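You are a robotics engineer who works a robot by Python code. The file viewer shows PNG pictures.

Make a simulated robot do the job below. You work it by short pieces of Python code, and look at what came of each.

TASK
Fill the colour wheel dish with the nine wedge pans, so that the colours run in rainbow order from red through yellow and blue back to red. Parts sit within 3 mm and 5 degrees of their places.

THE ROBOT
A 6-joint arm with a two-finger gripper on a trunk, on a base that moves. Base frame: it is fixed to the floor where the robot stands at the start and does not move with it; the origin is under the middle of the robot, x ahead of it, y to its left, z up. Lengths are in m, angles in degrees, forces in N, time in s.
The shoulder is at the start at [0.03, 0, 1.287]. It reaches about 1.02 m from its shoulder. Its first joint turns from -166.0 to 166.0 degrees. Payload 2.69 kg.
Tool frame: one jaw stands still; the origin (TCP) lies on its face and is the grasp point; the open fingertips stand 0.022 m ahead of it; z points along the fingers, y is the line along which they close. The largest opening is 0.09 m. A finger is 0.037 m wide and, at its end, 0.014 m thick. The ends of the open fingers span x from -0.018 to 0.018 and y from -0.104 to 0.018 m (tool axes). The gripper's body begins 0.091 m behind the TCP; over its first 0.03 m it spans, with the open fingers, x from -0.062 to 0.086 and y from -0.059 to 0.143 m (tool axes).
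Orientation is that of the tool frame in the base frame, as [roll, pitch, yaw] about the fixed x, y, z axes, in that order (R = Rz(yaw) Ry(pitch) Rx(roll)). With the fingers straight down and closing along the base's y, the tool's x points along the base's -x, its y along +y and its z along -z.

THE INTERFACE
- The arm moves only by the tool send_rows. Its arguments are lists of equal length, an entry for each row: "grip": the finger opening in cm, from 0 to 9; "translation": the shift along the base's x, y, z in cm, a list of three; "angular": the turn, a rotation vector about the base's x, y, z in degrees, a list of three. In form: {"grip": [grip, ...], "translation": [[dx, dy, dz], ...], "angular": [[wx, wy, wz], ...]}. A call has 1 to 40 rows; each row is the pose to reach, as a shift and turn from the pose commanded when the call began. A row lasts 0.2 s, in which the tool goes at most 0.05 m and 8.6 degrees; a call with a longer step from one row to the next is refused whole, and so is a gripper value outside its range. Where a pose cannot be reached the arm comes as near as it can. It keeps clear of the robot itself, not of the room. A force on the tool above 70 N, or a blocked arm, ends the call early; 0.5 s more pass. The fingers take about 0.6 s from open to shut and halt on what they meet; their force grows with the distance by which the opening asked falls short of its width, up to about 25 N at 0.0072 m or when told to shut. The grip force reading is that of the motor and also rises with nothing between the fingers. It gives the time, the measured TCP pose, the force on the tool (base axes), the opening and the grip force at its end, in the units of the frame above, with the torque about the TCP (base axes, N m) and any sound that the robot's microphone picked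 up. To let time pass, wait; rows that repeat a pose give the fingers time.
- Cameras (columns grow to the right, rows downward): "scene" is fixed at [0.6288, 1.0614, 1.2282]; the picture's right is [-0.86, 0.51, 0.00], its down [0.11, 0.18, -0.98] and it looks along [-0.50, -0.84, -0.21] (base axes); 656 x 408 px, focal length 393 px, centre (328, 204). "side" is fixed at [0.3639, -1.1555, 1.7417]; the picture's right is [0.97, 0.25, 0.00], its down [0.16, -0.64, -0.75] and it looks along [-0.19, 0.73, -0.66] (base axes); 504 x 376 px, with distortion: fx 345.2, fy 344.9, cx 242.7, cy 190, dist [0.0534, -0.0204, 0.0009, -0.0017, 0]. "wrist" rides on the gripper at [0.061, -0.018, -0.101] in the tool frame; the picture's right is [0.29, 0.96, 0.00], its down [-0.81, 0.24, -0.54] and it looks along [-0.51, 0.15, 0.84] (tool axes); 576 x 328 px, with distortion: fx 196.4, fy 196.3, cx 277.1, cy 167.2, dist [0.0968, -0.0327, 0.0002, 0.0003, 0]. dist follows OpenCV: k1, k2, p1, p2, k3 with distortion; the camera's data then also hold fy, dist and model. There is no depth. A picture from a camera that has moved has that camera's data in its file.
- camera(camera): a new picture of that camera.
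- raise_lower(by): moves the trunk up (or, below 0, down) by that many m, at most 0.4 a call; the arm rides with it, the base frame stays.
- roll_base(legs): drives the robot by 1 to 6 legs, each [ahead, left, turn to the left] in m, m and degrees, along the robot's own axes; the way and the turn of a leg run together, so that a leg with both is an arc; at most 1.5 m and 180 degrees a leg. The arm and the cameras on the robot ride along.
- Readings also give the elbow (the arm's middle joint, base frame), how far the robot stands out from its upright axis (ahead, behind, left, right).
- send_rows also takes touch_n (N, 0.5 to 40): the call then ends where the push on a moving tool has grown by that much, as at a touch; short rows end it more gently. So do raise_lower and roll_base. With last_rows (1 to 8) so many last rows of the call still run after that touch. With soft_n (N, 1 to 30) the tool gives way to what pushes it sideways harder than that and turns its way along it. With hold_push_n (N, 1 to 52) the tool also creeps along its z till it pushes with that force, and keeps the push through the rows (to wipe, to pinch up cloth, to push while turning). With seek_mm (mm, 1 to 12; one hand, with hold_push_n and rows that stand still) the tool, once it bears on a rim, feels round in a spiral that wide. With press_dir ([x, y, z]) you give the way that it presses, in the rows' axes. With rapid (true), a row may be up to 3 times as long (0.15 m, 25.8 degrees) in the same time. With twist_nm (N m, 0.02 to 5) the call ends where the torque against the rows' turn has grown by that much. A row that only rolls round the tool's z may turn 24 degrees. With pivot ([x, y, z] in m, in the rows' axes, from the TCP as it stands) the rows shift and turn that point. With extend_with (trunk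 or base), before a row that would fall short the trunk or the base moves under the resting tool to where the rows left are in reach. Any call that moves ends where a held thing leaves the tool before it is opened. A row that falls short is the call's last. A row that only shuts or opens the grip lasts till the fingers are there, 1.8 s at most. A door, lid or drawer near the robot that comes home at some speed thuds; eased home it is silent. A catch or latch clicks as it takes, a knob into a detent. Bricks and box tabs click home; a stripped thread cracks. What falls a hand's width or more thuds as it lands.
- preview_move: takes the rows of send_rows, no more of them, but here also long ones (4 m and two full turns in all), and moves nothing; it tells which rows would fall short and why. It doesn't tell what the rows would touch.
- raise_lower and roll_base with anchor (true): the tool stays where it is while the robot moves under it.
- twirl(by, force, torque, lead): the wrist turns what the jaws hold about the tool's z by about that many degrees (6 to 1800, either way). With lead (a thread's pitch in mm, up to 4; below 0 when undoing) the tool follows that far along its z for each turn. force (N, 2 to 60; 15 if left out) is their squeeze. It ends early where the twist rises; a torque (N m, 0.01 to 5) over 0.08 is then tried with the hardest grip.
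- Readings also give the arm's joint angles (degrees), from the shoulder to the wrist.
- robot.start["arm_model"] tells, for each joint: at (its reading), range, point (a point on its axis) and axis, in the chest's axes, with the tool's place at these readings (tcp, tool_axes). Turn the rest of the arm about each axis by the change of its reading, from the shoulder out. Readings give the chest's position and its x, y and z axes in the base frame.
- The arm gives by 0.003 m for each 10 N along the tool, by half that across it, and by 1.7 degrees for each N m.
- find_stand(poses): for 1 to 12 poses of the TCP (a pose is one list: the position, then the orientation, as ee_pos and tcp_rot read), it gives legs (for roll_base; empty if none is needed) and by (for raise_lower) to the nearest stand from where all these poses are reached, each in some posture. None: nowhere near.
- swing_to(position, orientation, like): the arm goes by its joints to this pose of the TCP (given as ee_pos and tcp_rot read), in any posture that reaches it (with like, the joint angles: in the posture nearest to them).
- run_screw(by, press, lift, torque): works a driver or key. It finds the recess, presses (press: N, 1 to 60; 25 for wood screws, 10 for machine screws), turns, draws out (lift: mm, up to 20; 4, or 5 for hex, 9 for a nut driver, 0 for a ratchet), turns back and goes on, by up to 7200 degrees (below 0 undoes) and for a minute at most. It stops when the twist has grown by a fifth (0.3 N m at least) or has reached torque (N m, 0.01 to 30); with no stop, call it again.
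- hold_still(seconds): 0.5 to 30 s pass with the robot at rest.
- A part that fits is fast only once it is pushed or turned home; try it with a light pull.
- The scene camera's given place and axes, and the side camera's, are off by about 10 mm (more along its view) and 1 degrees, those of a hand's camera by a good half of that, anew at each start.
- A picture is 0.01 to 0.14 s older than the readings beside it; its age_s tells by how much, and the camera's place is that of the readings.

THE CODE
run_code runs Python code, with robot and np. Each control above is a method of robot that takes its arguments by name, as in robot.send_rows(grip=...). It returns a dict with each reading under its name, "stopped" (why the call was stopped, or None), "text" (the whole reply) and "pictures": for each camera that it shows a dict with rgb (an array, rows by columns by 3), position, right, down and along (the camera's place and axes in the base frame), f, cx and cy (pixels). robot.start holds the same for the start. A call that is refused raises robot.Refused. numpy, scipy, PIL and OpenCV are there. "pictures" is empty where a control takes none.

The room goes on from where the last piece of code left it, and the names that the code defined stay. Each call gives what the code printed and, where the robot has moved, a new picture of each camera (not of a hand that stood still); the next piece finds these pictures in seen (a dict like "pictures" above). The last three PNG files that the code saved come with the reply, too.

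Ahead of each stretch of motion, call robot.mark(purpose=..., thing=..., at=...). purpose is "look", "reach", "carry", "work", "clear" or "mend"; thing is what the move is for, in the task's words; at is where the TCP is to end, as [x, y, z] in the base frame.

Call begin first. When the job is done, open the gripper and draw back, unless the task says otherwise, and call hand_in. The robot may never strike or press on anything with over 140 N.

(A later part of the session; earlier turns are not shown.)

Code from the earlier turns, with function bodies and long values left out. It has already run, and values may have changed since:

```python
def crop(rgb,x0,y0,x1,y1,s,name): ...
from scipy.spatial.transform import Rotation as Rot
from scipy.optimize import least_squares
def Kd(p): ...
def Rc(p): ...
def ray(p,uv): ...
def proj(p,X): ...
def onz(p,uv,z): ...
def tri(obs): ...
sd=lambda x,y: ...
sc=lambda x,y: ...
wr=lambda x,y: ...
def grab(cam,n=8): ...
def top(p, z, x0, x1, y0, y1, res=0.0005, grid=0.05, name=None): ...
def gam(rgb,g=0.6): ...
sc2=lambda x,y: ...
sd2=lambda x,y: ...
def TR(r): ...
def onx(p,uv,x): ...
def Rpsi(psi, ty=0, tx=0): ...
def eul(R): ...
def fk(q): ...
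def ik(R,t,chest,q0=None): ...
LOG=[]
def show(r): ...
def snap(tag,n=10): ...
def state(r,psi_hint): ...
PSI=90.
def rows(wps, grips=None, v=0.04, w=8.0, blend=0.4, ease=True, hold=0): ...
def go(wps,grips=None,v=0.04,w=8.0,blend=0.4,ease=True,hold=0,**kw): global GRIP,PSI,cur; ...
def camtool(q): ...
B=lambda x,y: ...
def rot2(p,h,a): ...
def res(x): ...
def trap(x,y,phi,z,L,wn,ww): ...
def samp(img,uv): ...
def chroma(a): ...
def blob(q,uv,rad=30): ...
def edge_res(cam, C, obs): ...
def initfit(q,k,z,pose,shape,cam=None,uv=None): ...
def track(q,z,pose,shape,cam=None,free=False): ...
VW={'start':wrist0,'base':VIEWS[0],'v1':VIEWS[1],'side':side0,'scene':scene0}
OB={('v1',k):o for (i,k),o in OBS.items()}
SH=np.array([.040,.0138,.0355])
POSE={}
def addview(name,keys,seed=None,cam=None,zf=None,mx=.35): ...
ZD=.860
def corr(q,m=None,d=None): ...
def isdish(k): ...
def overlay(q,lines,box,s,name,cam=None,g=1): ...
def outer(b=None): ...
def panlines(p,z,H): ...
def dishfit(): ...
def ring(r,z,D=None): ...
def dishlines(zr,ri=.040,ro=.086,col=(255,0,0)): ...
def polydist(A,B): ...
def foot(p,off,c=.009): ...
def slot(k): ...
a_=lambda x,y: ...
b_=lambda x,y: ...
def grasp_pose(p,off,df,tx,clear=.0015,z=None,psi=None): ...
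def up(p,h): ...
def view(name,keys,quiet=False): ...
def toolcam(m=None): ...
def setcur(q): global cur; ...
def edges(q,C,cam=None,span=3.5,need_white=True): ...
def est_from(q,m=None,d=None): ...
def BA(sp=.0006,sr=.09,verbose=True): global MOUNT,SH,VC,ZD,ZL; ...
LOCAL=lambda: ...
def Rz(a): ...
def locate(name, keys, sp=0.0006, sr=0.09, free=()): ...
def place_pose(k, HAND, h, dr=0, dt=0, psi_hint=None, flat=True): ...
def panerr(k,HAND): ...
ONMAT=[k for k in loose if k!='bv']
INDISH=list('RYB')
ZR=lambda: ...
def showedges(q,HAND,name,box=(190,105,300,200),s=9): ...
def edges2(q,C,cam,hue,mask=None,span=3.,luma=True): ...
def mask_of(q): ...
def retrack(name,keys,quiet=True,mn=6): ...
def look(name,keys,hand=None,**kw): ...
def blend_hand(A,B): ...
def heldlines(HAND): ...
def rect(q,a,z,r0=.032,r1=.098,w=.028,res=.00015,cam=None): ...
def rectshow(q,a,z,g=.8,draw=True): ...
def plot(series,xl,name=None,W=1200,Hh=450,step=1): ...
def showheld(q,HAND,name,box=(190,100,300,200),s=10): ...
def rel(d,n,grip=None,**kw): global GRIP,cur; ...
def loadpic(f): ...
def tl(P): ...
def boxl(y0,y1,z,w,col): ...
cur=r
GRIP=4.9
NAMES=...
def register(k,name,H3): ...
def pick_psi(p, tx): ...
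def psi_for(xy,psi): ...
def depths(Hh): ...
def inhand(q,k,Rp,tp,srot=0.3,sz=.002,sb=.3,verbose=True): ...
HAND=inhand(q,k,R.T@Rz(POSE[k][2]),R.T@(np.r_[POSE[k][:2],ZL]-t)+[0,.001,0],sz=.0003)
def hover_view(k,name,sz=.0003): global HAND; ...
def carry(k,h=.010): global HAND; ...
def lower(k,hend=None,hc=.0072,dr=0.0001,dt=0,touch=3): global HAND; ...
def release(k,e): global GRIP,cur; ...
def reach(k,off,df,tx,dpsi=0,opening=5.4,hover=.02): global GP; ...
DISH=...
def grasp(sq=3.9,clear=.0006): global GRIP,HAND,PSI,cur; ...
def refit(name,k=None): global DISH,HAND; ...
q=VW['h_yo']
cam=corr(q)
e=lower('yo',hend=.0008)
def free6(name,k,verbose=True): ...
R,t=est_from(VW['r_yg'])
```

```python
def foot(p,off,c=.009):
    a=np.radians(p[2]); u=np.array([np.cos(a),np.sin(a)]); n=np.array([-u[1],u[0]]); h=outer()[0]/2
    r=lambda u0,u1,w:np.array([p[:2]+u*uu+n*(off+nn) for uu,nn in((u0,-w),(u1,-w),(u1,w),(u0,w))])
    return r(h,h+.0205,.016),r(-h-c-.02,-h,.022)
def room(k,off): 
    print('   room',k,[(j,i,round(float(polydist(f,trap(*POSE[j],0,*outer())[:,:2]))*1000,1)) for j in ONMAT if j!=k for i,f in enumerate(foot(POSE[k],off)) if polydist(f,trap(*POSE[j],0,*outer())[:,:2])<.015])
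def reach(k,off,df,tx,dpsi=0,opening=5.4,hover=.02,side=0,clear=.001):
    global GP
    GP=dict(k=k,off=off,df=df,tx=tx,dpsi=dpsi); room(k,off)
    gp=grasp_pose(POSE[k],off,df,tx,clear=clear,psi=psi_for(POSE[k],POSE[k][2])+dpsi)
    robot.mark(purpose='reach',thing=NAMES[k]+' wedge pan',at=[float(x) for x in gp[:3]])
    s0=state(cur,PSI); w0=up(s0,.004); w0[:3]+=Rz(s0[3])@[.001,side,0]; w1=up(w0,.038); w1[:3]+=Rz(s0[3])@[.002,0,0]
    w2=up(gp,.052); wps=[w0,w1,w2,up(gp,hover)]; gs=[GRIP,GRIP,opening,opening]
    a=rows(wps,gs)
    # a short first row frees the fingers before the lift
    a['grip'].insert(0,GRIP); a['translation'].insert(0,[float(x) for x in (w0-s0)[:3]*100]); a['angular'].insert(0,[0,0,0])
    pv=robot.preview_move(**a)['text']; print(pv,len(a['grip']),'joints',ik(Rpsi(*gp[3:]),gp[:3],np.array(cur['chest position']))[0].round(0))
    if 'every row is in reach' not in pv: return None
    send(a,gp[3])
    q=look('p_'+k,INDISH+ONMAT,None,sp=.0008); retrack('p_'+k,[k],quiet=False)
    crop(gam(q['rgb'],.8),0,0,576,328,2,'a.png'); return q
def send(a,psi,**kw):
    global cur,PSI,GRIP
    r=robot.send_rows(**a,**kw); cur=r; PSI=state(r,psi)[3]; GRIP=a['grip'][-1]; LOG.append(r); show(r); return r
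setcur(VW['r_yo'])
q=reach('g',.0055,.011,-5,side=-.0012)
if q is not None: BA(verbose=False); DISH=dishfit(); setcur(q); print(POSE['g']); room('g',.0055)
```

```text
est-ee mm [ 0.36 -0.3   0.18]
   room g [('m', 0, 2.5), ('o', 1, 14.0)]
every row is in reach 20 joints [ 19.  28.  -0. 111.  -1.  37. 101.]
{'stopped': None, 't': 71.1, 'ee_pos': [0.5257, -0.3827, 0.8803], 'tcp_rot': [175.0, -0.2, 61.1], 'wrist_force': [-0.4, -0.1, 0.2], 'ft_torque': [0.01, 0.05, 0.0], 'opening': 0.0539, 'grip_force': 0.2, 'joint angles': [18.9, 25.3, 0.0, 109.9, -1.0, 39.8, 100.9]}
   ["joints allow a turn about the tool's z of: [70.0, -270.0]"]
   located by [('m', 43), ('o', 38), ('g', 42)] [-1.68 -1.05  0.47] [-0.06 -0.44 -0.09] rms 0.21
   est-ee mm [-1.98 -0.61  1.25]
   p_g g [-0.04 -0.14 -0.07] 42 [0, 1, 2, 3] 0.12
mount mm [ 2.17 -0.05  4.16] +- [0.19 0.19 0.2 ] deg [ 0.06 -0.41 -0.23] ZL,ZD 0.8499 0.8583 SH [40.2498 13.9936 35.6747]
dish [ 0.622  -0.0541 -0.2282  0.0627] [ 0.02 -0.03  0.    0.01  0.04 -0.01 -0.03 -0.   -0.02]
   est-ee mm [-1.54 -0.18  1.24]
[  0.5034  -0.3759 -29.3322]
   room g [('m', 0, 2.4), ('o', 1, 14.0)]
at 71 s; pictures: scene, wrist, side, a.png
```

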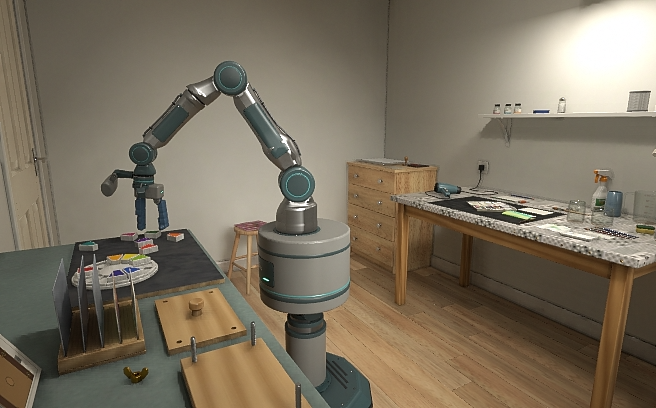

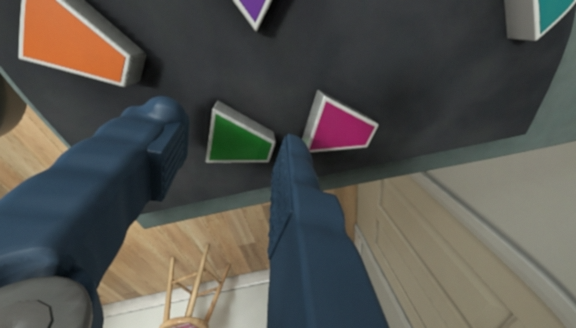

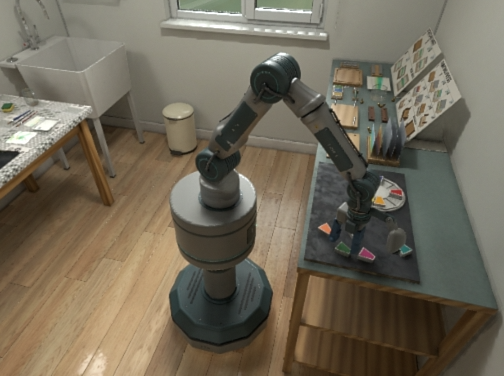

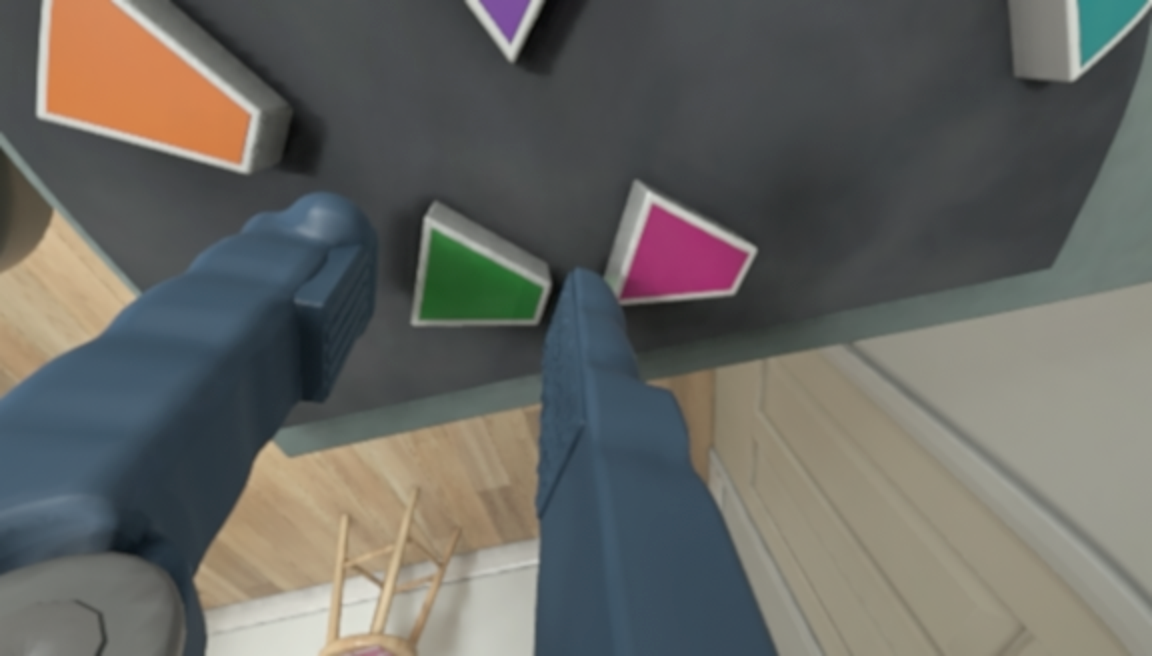

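```python
q=grasp(clear=.0003)
ok=.042<cur['opening']<.046 and cur['grip_force']>8
if ok:
    q=carry('g'); refit('h_g','g')
```

```text
{'stopped': None, 't': 73.8, 'ee_pos': [0.5269, -0.3821, 0.8605], 'tcp_rot': [175.8, 0.1, 60.7], 'wrist_force': [0.0, 0.3, -0.1], 'ft_torque': [0.01, 0.05, -0.05], 'opening': 0.0441, 'grip_force': 15.0, 'joint angles': [18.6, 27.6, 0.0, 110.0, -1.7, 38.1, 102.3]}
   ['mean force: [-0.12, 0.05, 0.63]', "joints allow a turn about the tool's z of: [70.0, -270.0]"]
   located by [('m', 43), ('o', 30)] [-0.04 -0.07 -0.03] [ 0.03 -0.11  0.02] rms 0.15
   est-ee mm [-0.86  0.87 -0.37]
   in hand: shift mm [ 0.45  0.5  -0.12] turn [ 0.22 -0.03 -0.33] bias -0.06 n 43 [0, 1, 2, 3] rms 0.09 inner top edge [-6.1  0.8 10.1]
   pan now at [ 1.52 -0.34  0.16] [ 0.22 -0.03 -0.33]
   tip depth under the pan top: fixed 11.9 moving 12.4 mm
every row is in reach 12
{'stopped': None, 't': 77.3, 'ee_pos': [0.58, -0.0495, 0.8784], 'tcp_rot': [175.4, 0.1, 90.1], 'wrist_force': [0.1, 0.3, -0.1], 'ft_torque': [-0.02, -0.02, 0.02], 'opening': 0.0441, 'grip_force': 16.0, 'joint angles': [-17.0, 31.3, 0.0, 99.9, -2.2, 44.3, 108.6]}
   ["joints allow a turn about the tool's z of: [60.0, -280.0]"]
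   state [ 0.58   -0.0495  0.8784  0.108  -0.1003 -4.6   ] rows 12
   located by [('R', 42), ('Y', 22), ('B', 45), ('bv*', 44), ('yg*', 25), ('v', 32), ('ro', 37), ('o', 7)] [0.69 2.36 0.28] [ 0.14  0.09 -0.11] rms 0.2
   est-ee mm [-0.2   1.92 -0.42]
   in hand: shift mm [ 0.03  0.04 -0.04] turn [ 0.03 -0.01  0.19] bias -0.03 n 40 [0, 1, 2, 3] rms 0.12 inner top edge [-6.   0.8 10.1]
   pan bottom vs seat: inward -0.20 sideways 0.36 up 9.59 mm; roll,pitch,yaw [ 0.4  -0.26  0.25]
mount mm [ 2.2  -0.01  4.2 ] +- [0.18 0.17 0.2 ] deg [ 0.06 -0.39 -0.22] ZL,ZD 0.85 0.8583 SH [40.2193 14.0008 35.6567]
   h_g R [ 0.1   0.02 -0.09] 42 [0, 1, 2, 3] 0.15
   h_g Y [0.04 0.06 0.22] 22 [2, 3] 0.07
   h_g B [-0.   -0.04  0.  ] 45 [0, 1, 2, 3] 0.13
   h_g bv* [-0.01 -0.01 -0.09] 44 [0, 1, 2, 3] 0.06
   h_g yg* [-0.21  0.5   0.41] 25 [0, 1, 2] 0.12
dish [ 0.6219 -0.0542 -0.2271  0.0626] [ 0.01 -0.03  0.    0.02  0.02 -0.01 -0.02  0.01 -0.02]
   est-ee mm [-0.3   1.67 -0.47]
   in hand: shift mm [ 0.13  0.03 -0.04] turn [ 0.03 -0.01 -0.  ] bias -0.02 n 40 [0, 1, 2, 3] rms 0.12 inner top edge [-5.9  0.8 10.1]
   pan bottom vs seat: inward -0.19 sideways 0.37 up 9.60 mm; roll,pitch,yaw [ 0.38 -0.28  0.25]
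at 77 s; pictures: scene, wrist, side, c.png, a.png
```

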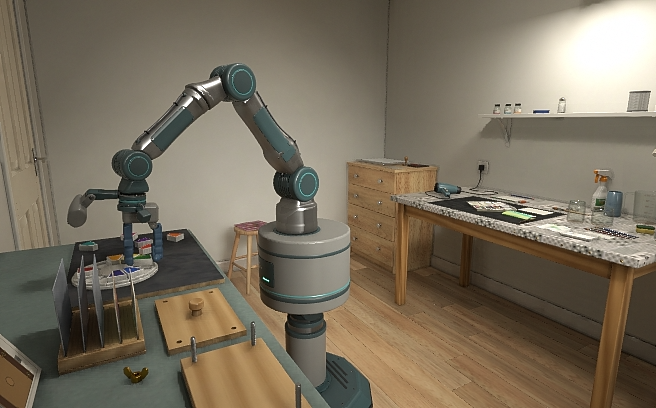

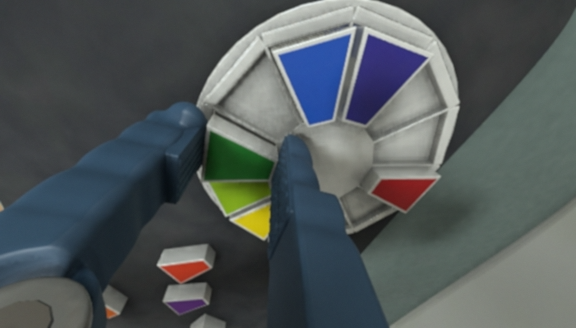

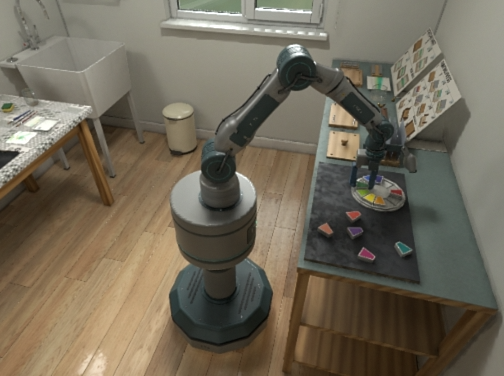

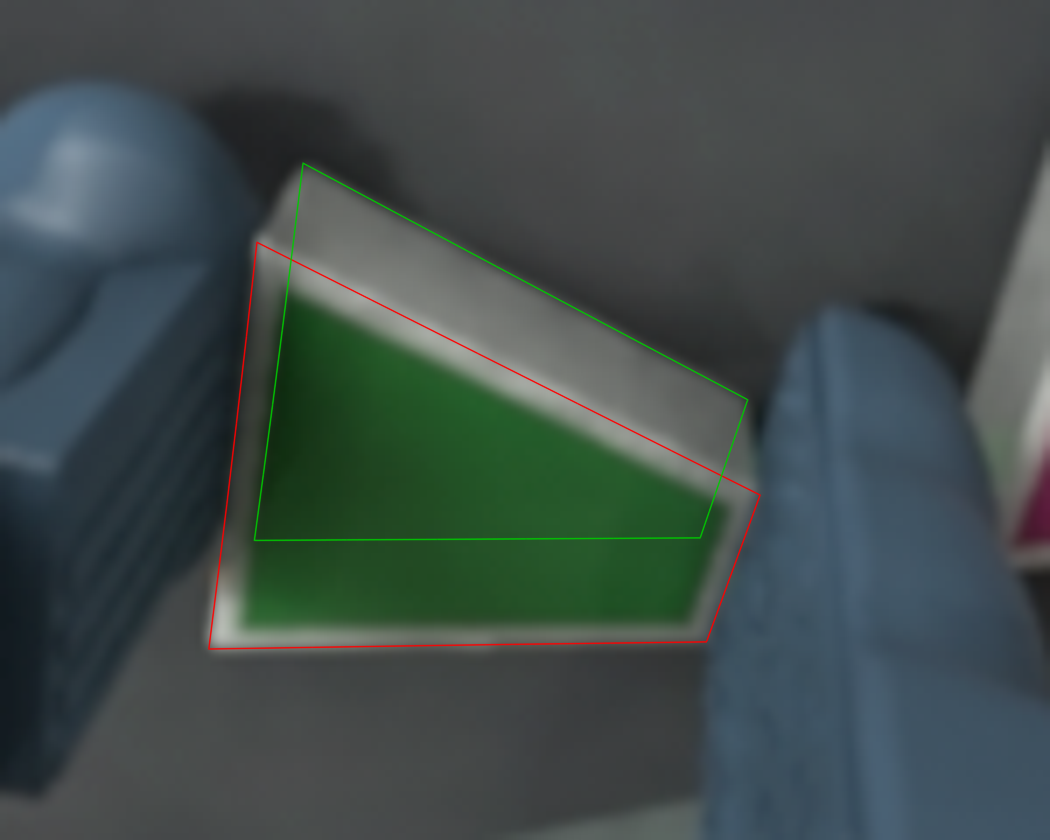

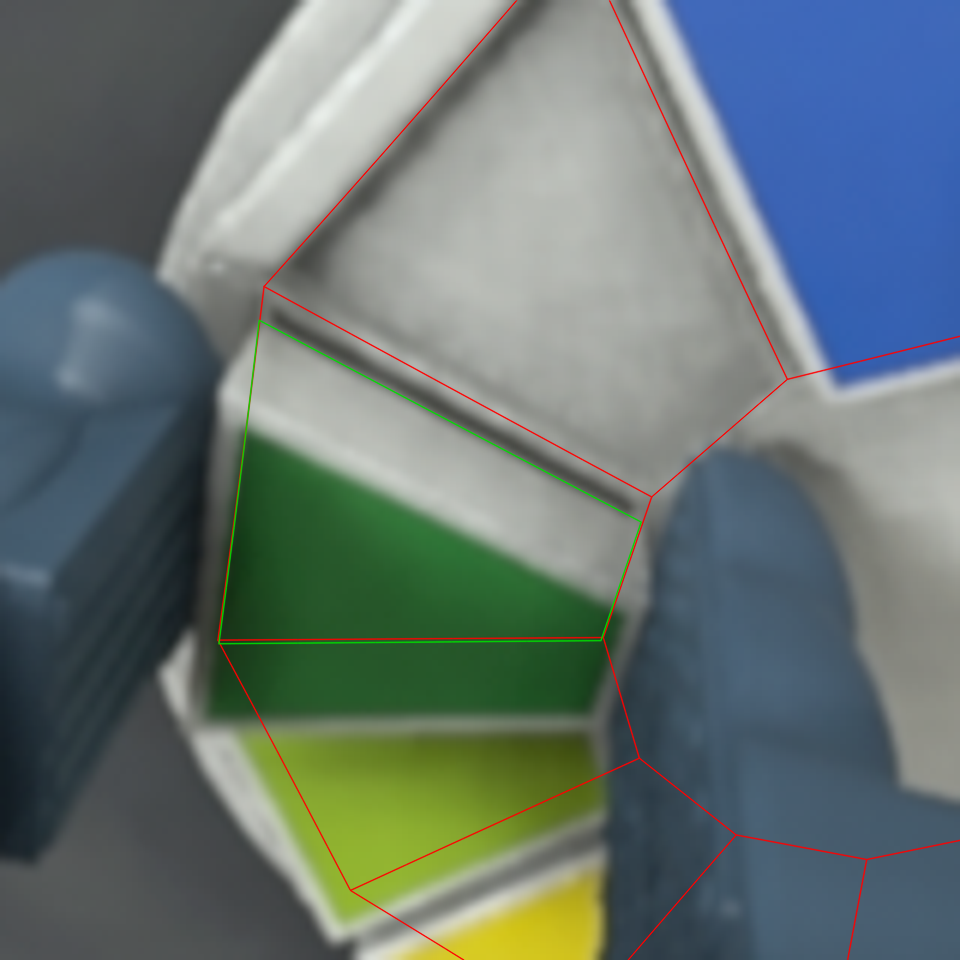

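```python
e=lower('g',hend=.0008)
if e[2]<.0036: release('g',e)
```

```text
tip depth under the pan top: fixed 12.0 moving 12.5 mm
{'stopped': None, 't': 78.8, 'ee_pos': [0.5813, -0.049, 0.8691], 'tcp_rot': [175.4, 0.1, 90.1], 'wrist_force': [-0.6, -0.6, -0.4], 'ft_torque': [0.02, 0.03, -0.03], 'opening': 0.0441, 'grip_force': 15.3, 'joint angles': [-17.0, 32.1, 0.0, 100.0, -2.2, 43.4, 108.7]}
   ["joints allow a turn about the tool's z of: [60.0, -280.0]"]
   state [ 0.5813 -0.049   0.8691  0.108  -0.1003 -4.6   ] rows 6
   located by [('R', 43), ('Y', 22), ('B', 45), ('bv*', 44), ('yg*', 36), ('v', 32), ('ro', 37)] [0.33 0.52 1.01] [-0.01  0.09  0.01] rms 0.18
   est-ee mm [-1.02  0.62  1.56]
   in hand: shift mm [ 0.06  0.02 -0.08] turn [ 0.07 -0.03 -0.  ] bias -0.02 n 43 [0, 1, 2, 3] rms 0.11 inner top edge [-5.8  0.8 10. ]
   pan bottom vs seat: inward 0.39 sideways -0.06 up 2.42 mm; roll,pitch,yaw [ 0.46 -0.28  0.22]
{'stopped': None, 't': 79.8, 'ee_pos': [0.5814, -0.0492, 0.8702], 'tcp_rot': [175.5, 0.1, 90.1], 'wrist_force': [0.3, -0.7, -0.7], 'ft_torque': [0.0, -0.01, 0.0], 'opening': 0.0488, 'grip_force': 0.1, 'joint angles': [-16.9, 32.1, 0.0, 100.0, -2.2, 43.6, 108.7]}
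   ['mean force: [-0.34, 0.1, -0.24]', "joints allow a turn about the tool's z of: [60.0, -280.0]"]
   located by [('R', 43), ('Y', 22), ('B', 45), ('bv*', 44), ('yg*', 36), ('v', 32), ('ro', 37)] [0.42 0.67 0.44] [ 0.09  0.09 -0.01] rms 0.19
   est-ee mm [-1.24  0.08 -0.12]
   in hand: shift mm [ 0.08 -0.49 -0.27] turn [ 0.61  0.01 -0.23] bias -0.01 n 43 [0, 1, 2, 3] rms 0.07 inner top edge [-4.9  0.  11.6]
   pan bottom vs seat: inward -0.51 sideways 0.27 up 0.23 mm; roll,pitch,yaw [ 0.61  0.01 -0.23]
   placed g [-0.53 -0.06] mm -0.18 deg
at 80 s; pictures: scene, wrist, side, a.png, b.png
```

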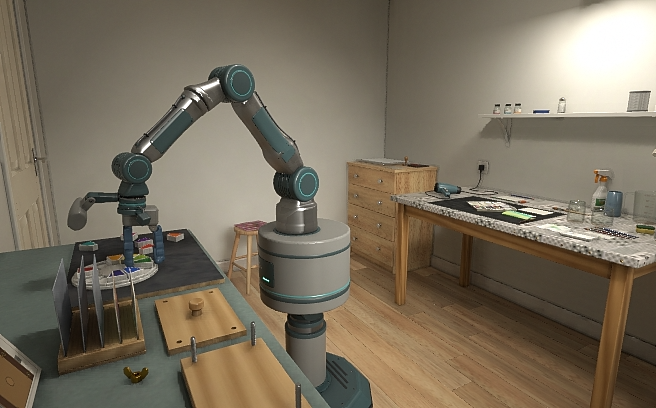

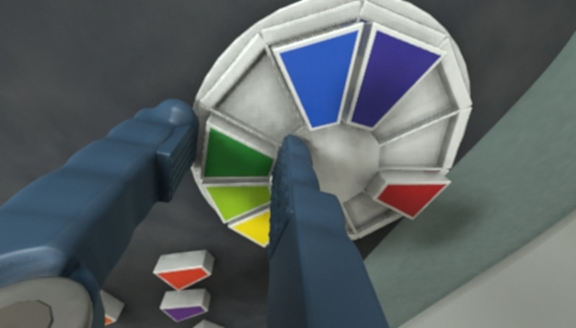

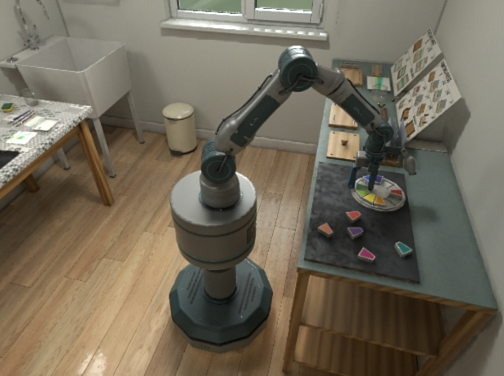

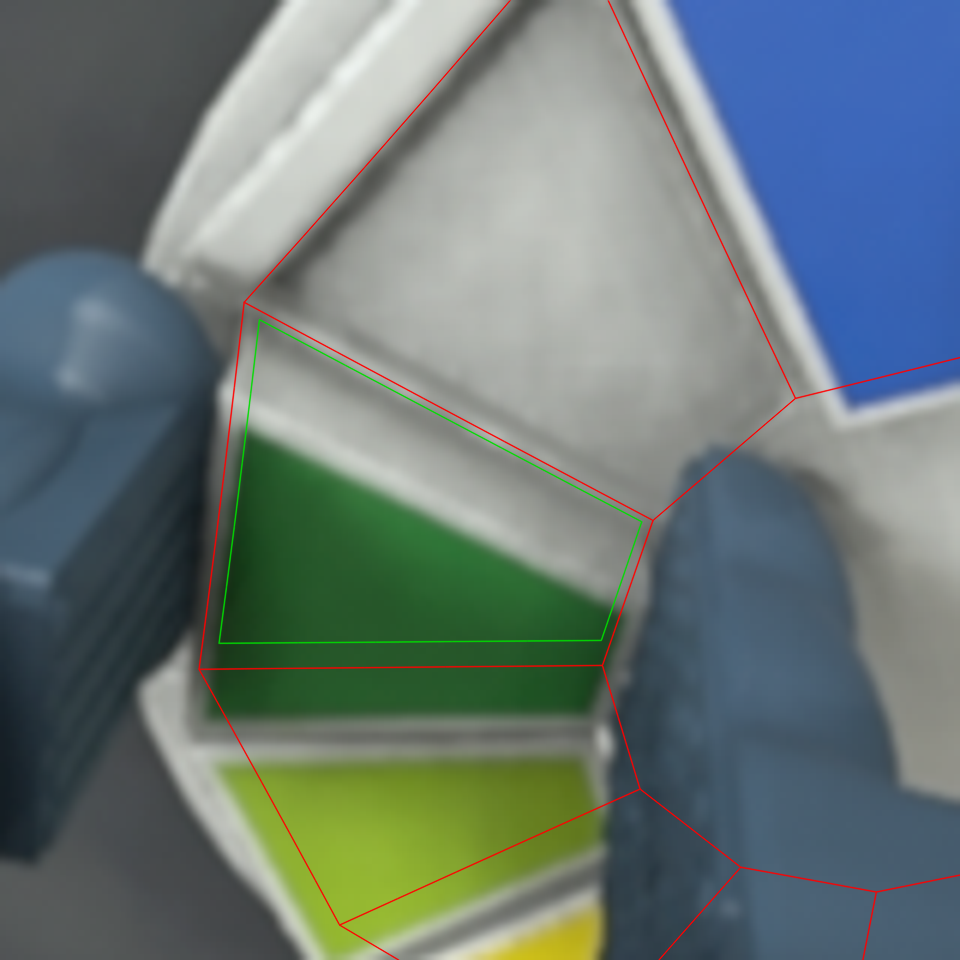

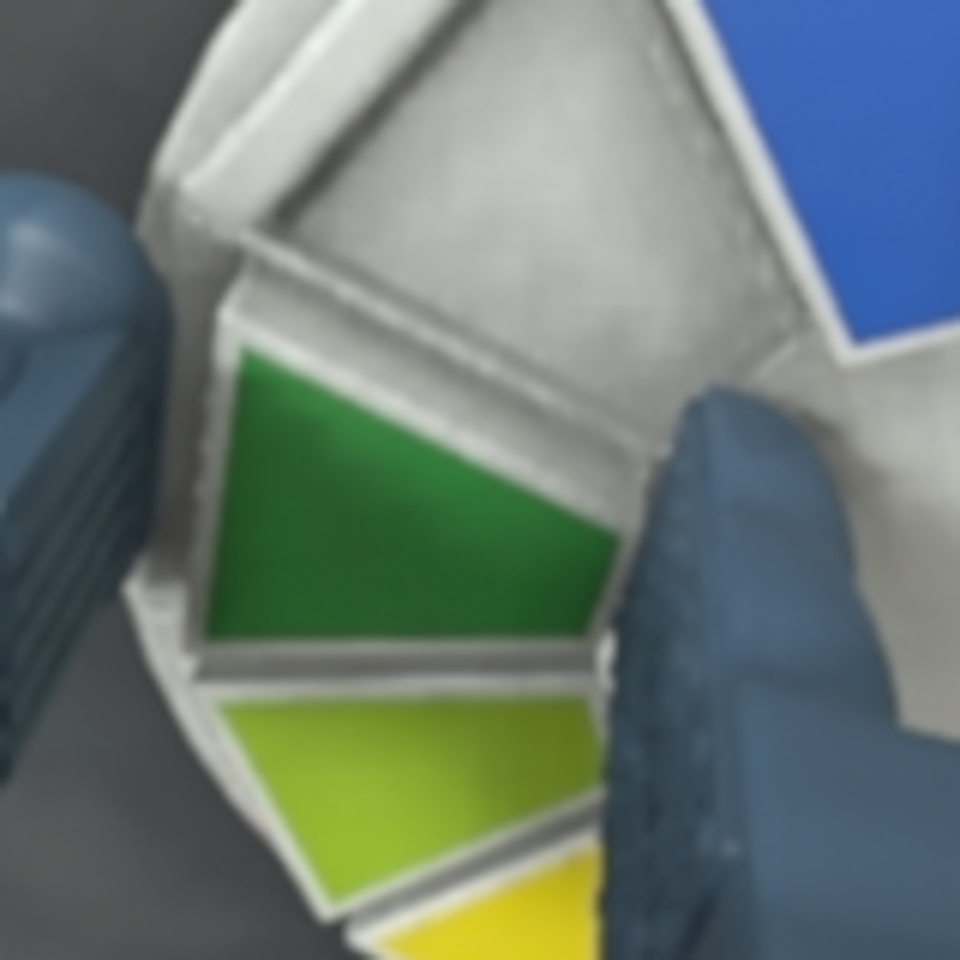

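```python
q=reach('o',-.0055,.0112,-5,side=.0005)
if q is not None: BA(verbose=False); DISH=dishfit(); setcur(q); print(POSE['o'])
```

```text
room o []
every row is in reach 12 joints [ 14.  19.   0. 125.  -5.  31. 124.]
{'stopped': None, 't': 83.3, 'ee_pos': [0.4564, -0.3238, 0.8791], 'tcp_rot': [174.9, 0.4, 46.0], 'wrist_force': [0.2, -0.5, 1.0], 'ft_torque': [-0.01, 0.04, 0.02], 'opening': 0.0528, 'grip_force': 0.1, 'joint angles': [13.3, 16.8, 0.0, 124.5, -5.2, 34.5, 125.1]}
   ["joints allow a turn about the tool's z of: [40.0, -290.0]"]
   located by [('v', 27), ('m', 44), ('o', 43)] [ 1.08 -0.4  -1.6 ] [-0.16  0.11  0.06] rms 0.18
   est-ee mm [-0.78 -0.39 -0.01]
   p_o o [-0.05  0.09  0.02] 43 [0, 1, 2, 3] 0.11
mount mm [2.29 0.08 4.17] +- [0.17 0.16 0.19] deg [ 0.07 -0.39 -0.21] ZL,ZD 0.8501 0.8583 SH [40.2173 14.     35.6594]
dish [ 0.6219 -0.0543 -0.2438  0.0626] [-0.01 -0.02  0.01  0.02  0.   -0.01 -0.01  0.02 -0.02]
   est-ee mm [-1.04 -0.4   0.02]
[  0.4429  -0.3044 -44.3267]
at 83 s; pictures: scene, wrist, side, a.png
```

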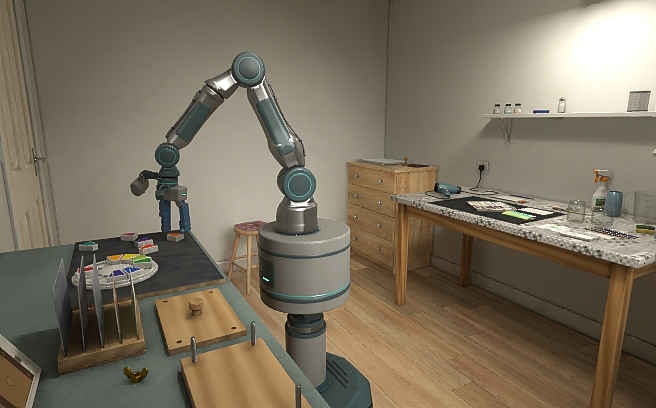

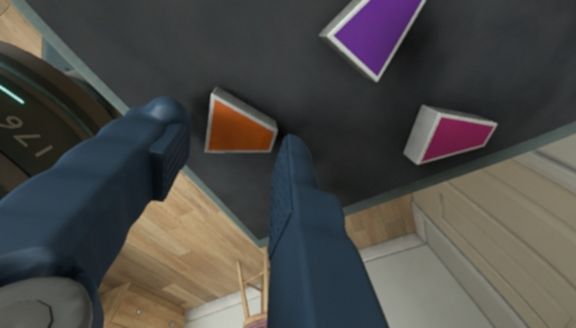

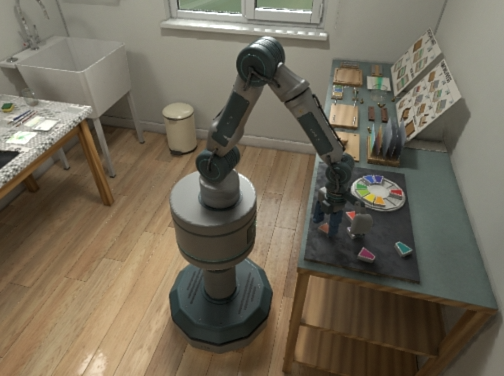

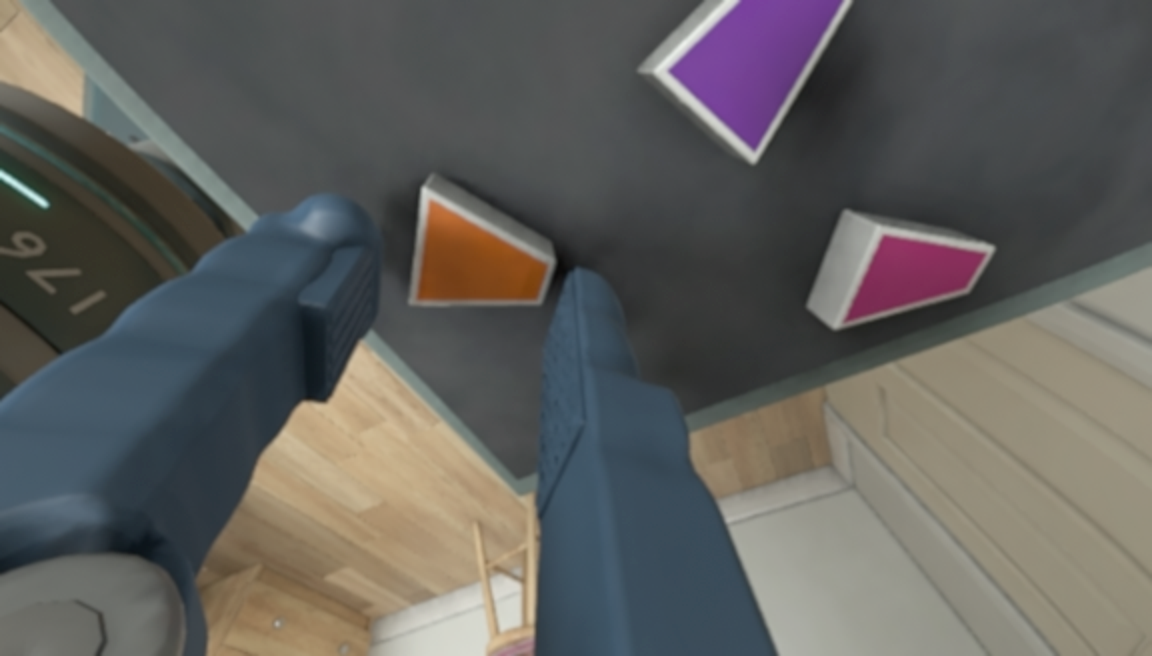

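```python
q=grasp()
ok=.042<cur['opening']<.046 and cur['grip_force']>8
if ok:
    q=carry('o'); refit('h_o','o')
```

```text
{'stopped': None, 't': 85.6, 'ee_pos': [0.4546, -0.3218, 0.8626], 'tcp_rot': [175.4, -0.4, 45.2], 'wrist_force': [-0.3, 0.2, 0.6], 'ft_torque': [0.03, 0.02, 0.0], 'opening': 0.044, 'grip_force': 16.4, 'joint angles': [13.7, 18.5, 0.0, 125.5, -4.0, 31.6, 124.6]}
   ['mean force: [-0.2, -0.08, 0.28]', "joints allow a turn about the tool's z of: [40.0, -290.0]"]
   located by [('v', 25), ('m', 45)] [ 0.25 -0.22  0.46] [-0.24 -0.01 -0.05] rms 0.16
   est-ee mm [-1.21 -0.87 -0.76]
   in hand: shift mm [ 0.27 -1.14 -0.06] turn [-0.01  0.15 -0.74] bias -0.02 n 43 [0, 1, 2, 3] rms 0.1 inner top edge [ 5.7  0.9 12. ]
   pan now at [ 0.1   0.3  -0.04] [-0.01  0.15 -0.74]
   tip depth under the pan top: fixed 10.1 moving 11.3 mm
every row is in reach 24
{'stopped': None, 't': 91.5, 'ee_pos': [0.6489, -0.0903, 0.8817], 'tcp_rot': [175.1, -0.2, -150.0], 'wrist_force': [0.1, -0.1, -0.8], 'ft_torque': [0.02, -0.01, 0.01], 'opening': 0.044, 'grip_force': 16.2, 'joint angles': [-9.3, 41.3, 0.0, 80.9, 5.3, 59.7, -23.3]}
   ["joints allow a turn about the tool's z of: [190.0, -150.0]"]
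   state [  0.6489  -0.0903   0.8817 119.9829   0.2007  -4.9   ] rows 24
   located by [('R', 21), ('Y', 40), ('B', 43), ('bv*', 43), ('yg*', 41), ('yo*', 45), ('g*', 43)] [-0.25  1.09 -0.87] [ 0.   -0.05 -0.02] rms 0.27
   est-ee mm [ 0.56  2.72 -1.08]
   in hand: shift mm [0.   0.04 0.02] turn [-0.02 -0.08  0.2 ] bias -0.16 n 37 [0, 1, 2, 3] rms 0.12 inner top edge [ 5.7  0.9 12. ]
   pan bottom vs seat: inward -0.42 sideways -1.79 up 10.46 mm; roll,pitch,yaw [-0.22  0.04  0.14]
mount mm [2.29 0.18 4.18] +- [0.15 0.15 0.19] deg [ 0.06 -0.4  -0.19] ZL,ZD 0.8501 0.8583 SH [40.2322 14.017  35.679 ]
   h_o R [-0.26  0.22 -0.26] 21 [2, 3] 0.1
   h_o Y [-0.1   0.12  0.02] 41 [0, 1, 2, 3] 0.22
   h_o B [-0.08  0.06 -0.23] 43 [0, 1, 2, 3] 0.2
   h_o bv* [ 0.01  0.06 -0.02] 43 [0, 1, 2, 3] 0.11
   h_o yg* [ 0.14 -0.09  0.01] 41 [0, 1, 2, 3] 0.23
   h_o yo* [-0.01 -0.03  0.1 ] 45 [0, 1, 2, 3] 0.19
   h_o g* [ 0.09 -0.05  0.05] 43 [0, 1, 2, 3] 0.12
dish [ 0.6219 -0.0543 -0.275   0.0626] [-0.01 -0.04  0.01  0.04  0.01 -0.01 -0.03  0.03 -0.02]
   est-ee mm [ 0.6   2.54 -1.11]
   in hand: shift mm [-0.05  0.07  0.02] turn [-0.03 -0.08 -0.  ] bias -0.16 n 37 [0, 1, 2, 3] rms 0.11 inner top edge [ 5.7  1.  12. ]
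   pan bottom vs seat: inward -0.46 sideways -1.83 up 10.38 mm; roll,pitch,yaw [-0.3  -0.02  0.15]
at 92 s; pictures: scene, wrist, side, c.png, a.png
```

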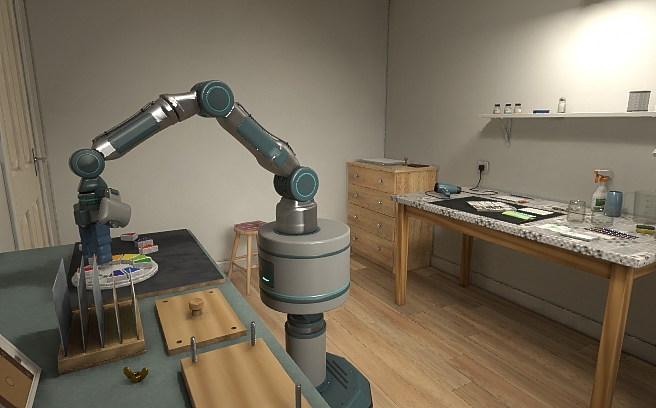

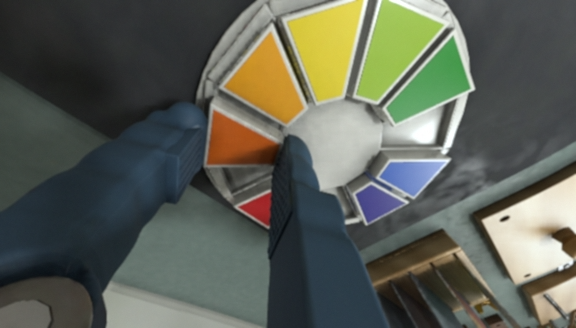

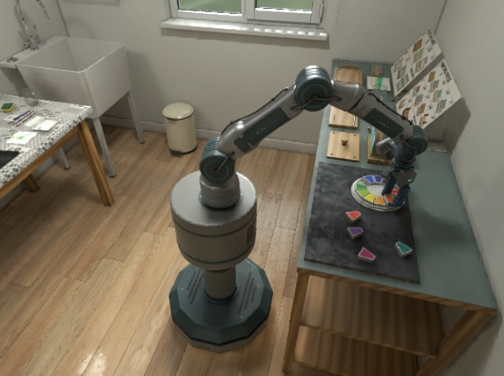

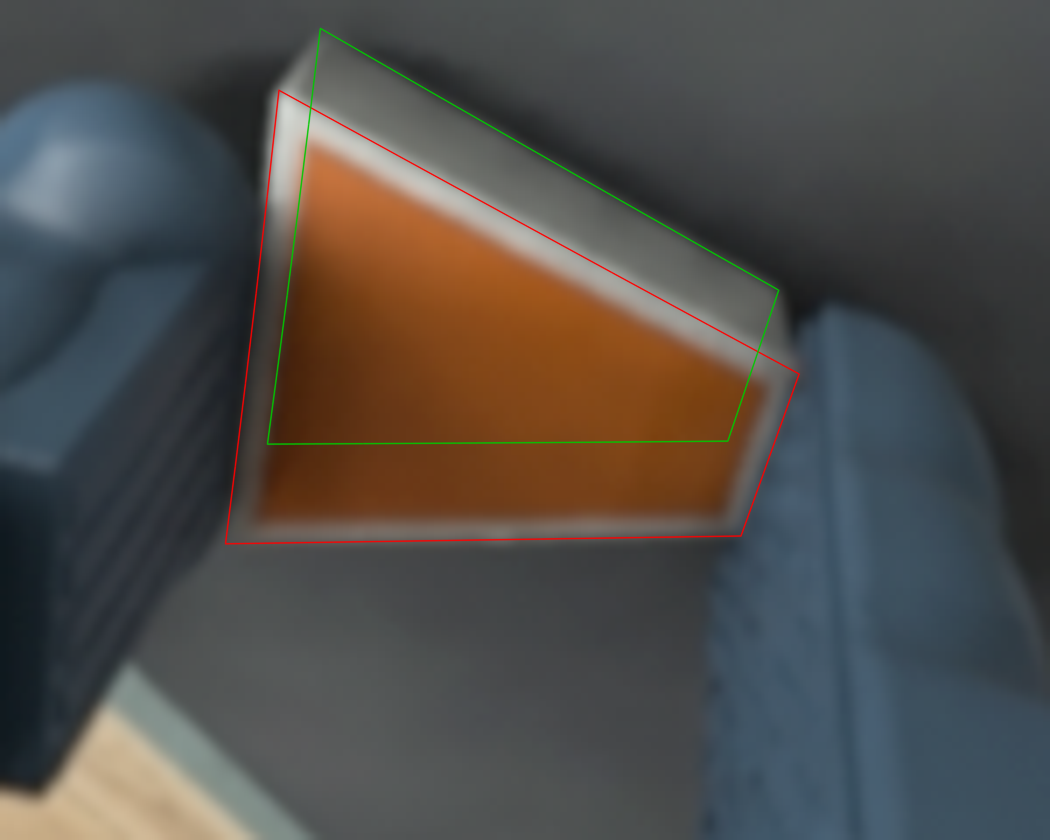

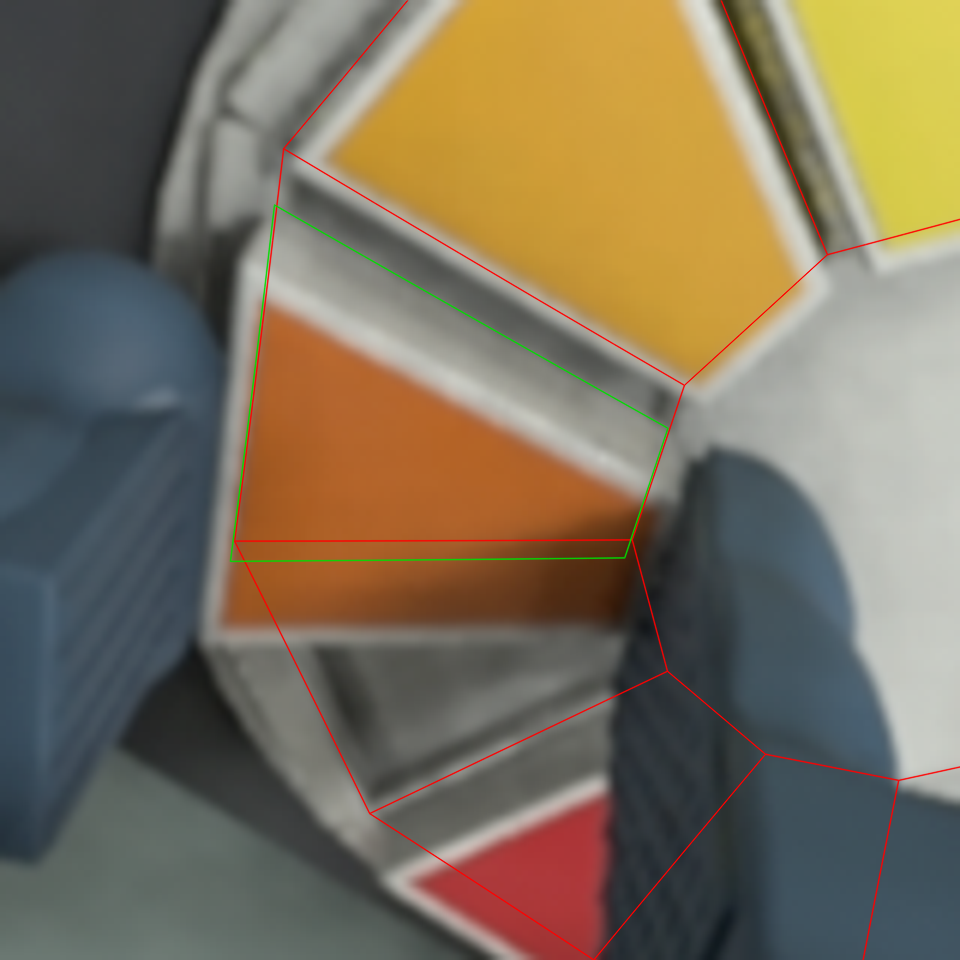

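```python
e=lower('o',hend=.0006,hc=.008,dt=-.0002)
if e[2]<.0036: release('o',e)
```

```text
tip depth under the pan top: fixed 10.1 moving 11.2 mm
{'stopped': None, 't': 93.2, 'ee_pos': [0.647, -0.0883, 0.87], 'tcp_rot': [175.1, -0.3, -150.0], 'wrist_force': [-1.1, 1.3, -0.3], 'ft_torque': [-0.01, 0.03, -0.05], 'opening': 0.0436, 'grip_force': 16.2, 'joint angles': [-9.3, 41.8, 0.0, 81.8, 5.4, 58.5, -23.4]}
   ["joints allow a turn about the tool's z of: [190.0, -140.0]"]
   state [  0.647   -0.0883   0.87   119.9743   0.3011  -4.8999] rows 7
   located by [('R', 20), ('Y', 44), ('B', 40), ('bv*', 43), ('yg*', 44), ('yo*', 33), ('g*', 43)] [-0.06 -0.07  0.29] [ 0.04 -0.12 -0.09] rms 0.25
   est-ee mm [ 0.38 -0.45  1.3 ]
   in hand: shift mm [-0.03  0.01  0.02] turn [-0.04 -0.07 -0.05] bias -0.15 n 37 [0, 1, 2, 3] rms 0.11 inner top edge [ 5.6  1.  12. ]
   pan bottom vs seat: inward -0.24 sideways 0.51 up 1.09 mm; roll,pitch,yaw [-0.22 -0.07  0.11]
{'stopped': None, 't': 94.2, 'ee_pos': [0.6471, -0.089, 0.8727], 'tcp_rot': [174.9, -0.4, -150.1], 'wrist_force': [-1.2, 1.5, 1.8], 'ft_torque': [0.05, 0.02, -0.03], 'opening': 0.0493, 'grip_force': 0.0, 'joint angles': [-9.3, 41.9, 0.0, 81.5, 5.4, 58.8, -23.3]}
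   ['mean force: [-1.29, 1.47, 0.26]', "joints allow a turn about the tool's z of: [190.0, -140.0]"]
   located by [('R', 20), ('Y', 44), ('B', 40), ('bv*', 43), ('yg*', 43), ('yo*', 33), ('g*', 43)] [-1.67  0.34 -0.17] [ 0.03 -0.21 -0.11] rms 0.25
   est-ee mm [ 0.81  0.3  -1.2 ]
   in hand: shift mm [ 0.03 -0.96  0.07] turn [-0.77 -2.92  0.12] bias -0.16 n 37 [0, 1, 2, 3] rms 0.09 inner top edge [ 5.6  0.4 12.3]
   pan bottom vs seat: inward -0.04 sideways -0.21 up -0.13 mm; roll,pitch,yaw [-0.77 -2.92  0.14]
   placed o [-0.81  0.1 ] mm -0.76 deg
at 94 s; pictures: scene, wrist, side, a.png, b.png
```

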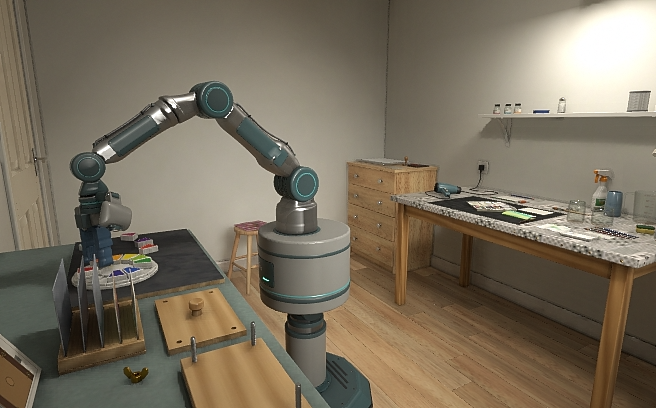

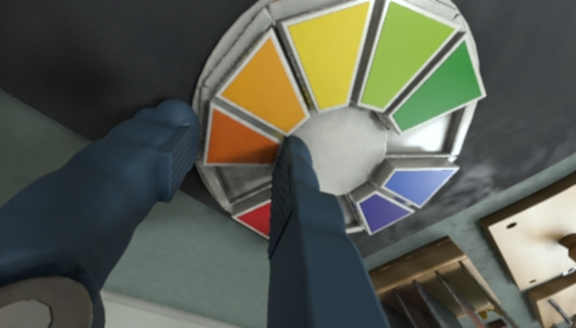

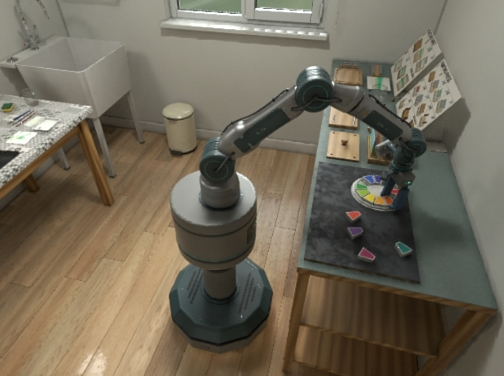

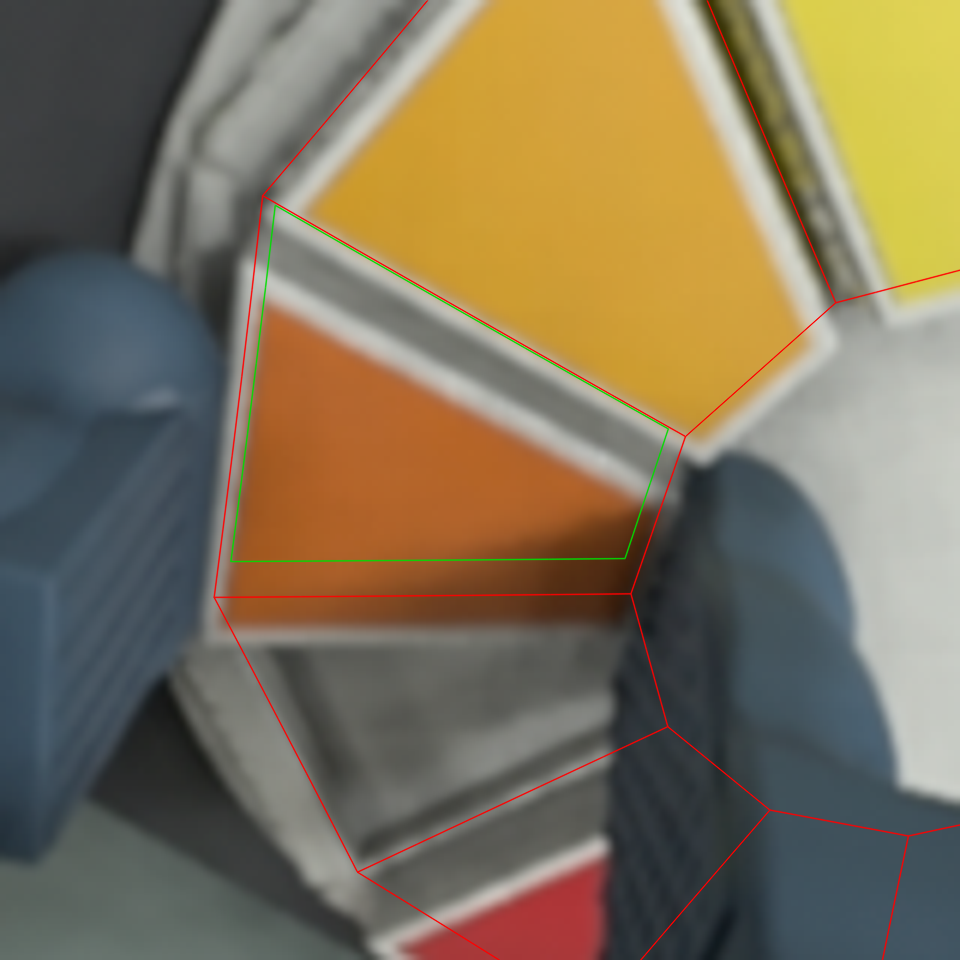

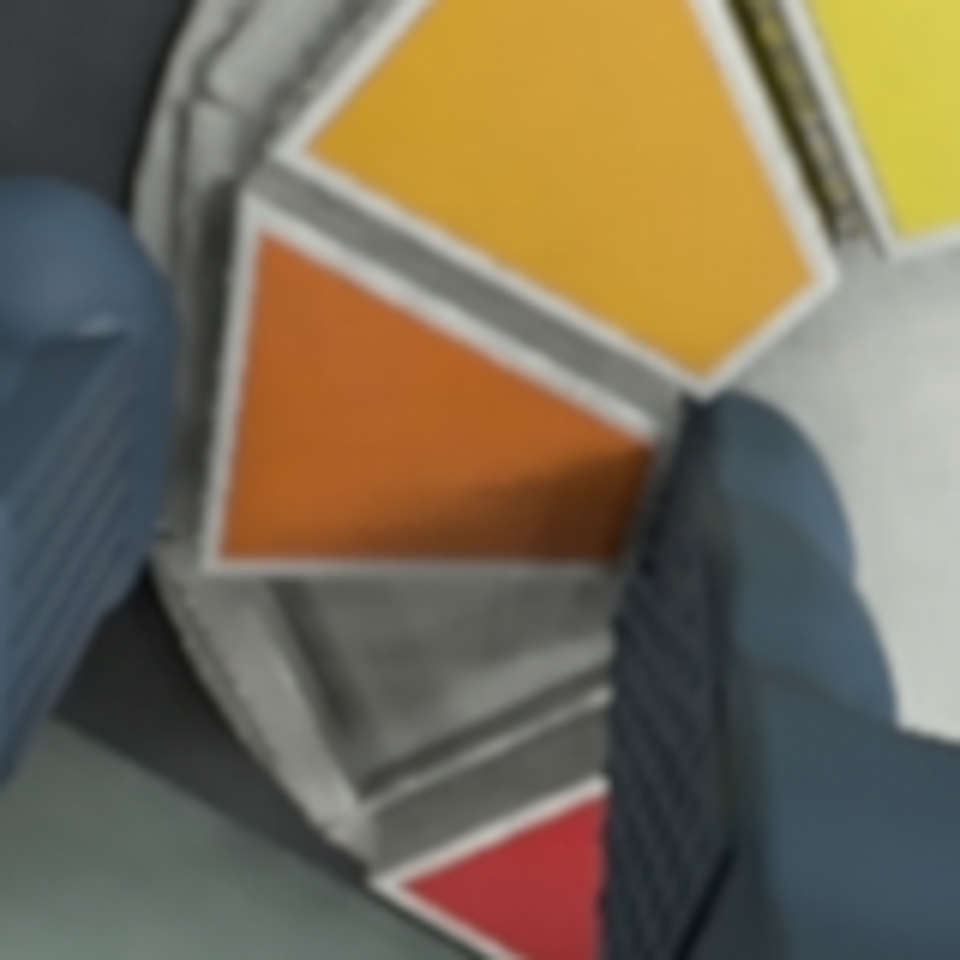

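```python
d=Rz(PSI)@[.002,-.0005,0]
r=rel(d,2)
name='r_o2'; del OB[('r_o','o*')]; INDISH.remove('o*')
q=look(name,INDISH+ONMAT,None,sp=.0009)
R,t=TR(cur); s=slot('o'); H3=inhand(q,'o',R.T@Rz(s[2]),R.T@(np.r_[s[:2],ZD]-t),srot=3,sz=.002); e=panerr('o',H3)
crop(gam(q['rgb'],.8),170,70,330,230,6,'b.png'); register('o',name,H3)
```

```text
{'stopped': None, 't': 94.8, 'ee_pos': [0.6468, -0.0874, 0.8715], 'tcp_rot': [174.9, -0.4, -150.1], 'wrist_force': [0.8, 0.2, 0.0], 'ft_torque': [-0.01, 0.02, 0.0], 'opening': 0.0493, 'grip_force': 0.0, 'joint angles': [-9.5, 41.8, 0.0, 81.7, 5.4, 58.6, -23.1]}
   ["joints allow a turn about the tool's z of: [190.0, -150.0]"]
   located by [('R', 21), ('Y', 42), ('B', 41), ('bv*', 43), ('yg*', 43), ('yo*', 45), ('g*', 43)] [ 0.49 -0.51 -0.58] [ 0.1  -0.09 -0.19] rms 0.26
   est-ee mm [ 0.48 -0.47 -0.77]
   in hand: shift mm [ 0.24 -0.46  0.77] turn [-1.14 -0.85  0.27] bias -0.09 n 37 [0, 1, 2, 3] rms 0.09 inner top edge [ 5.7 -0.1 12.9]
   pan bottom vs seat: inward -0.12 sideways -0.12 up -0.80 mm; roll,pitch,yaw [-1.14 -0.84  0.27]
   placed o [-0.27  0.63] mm -0.06 deg
at 95 s; pictures: scene, wrist, side, b.png
```

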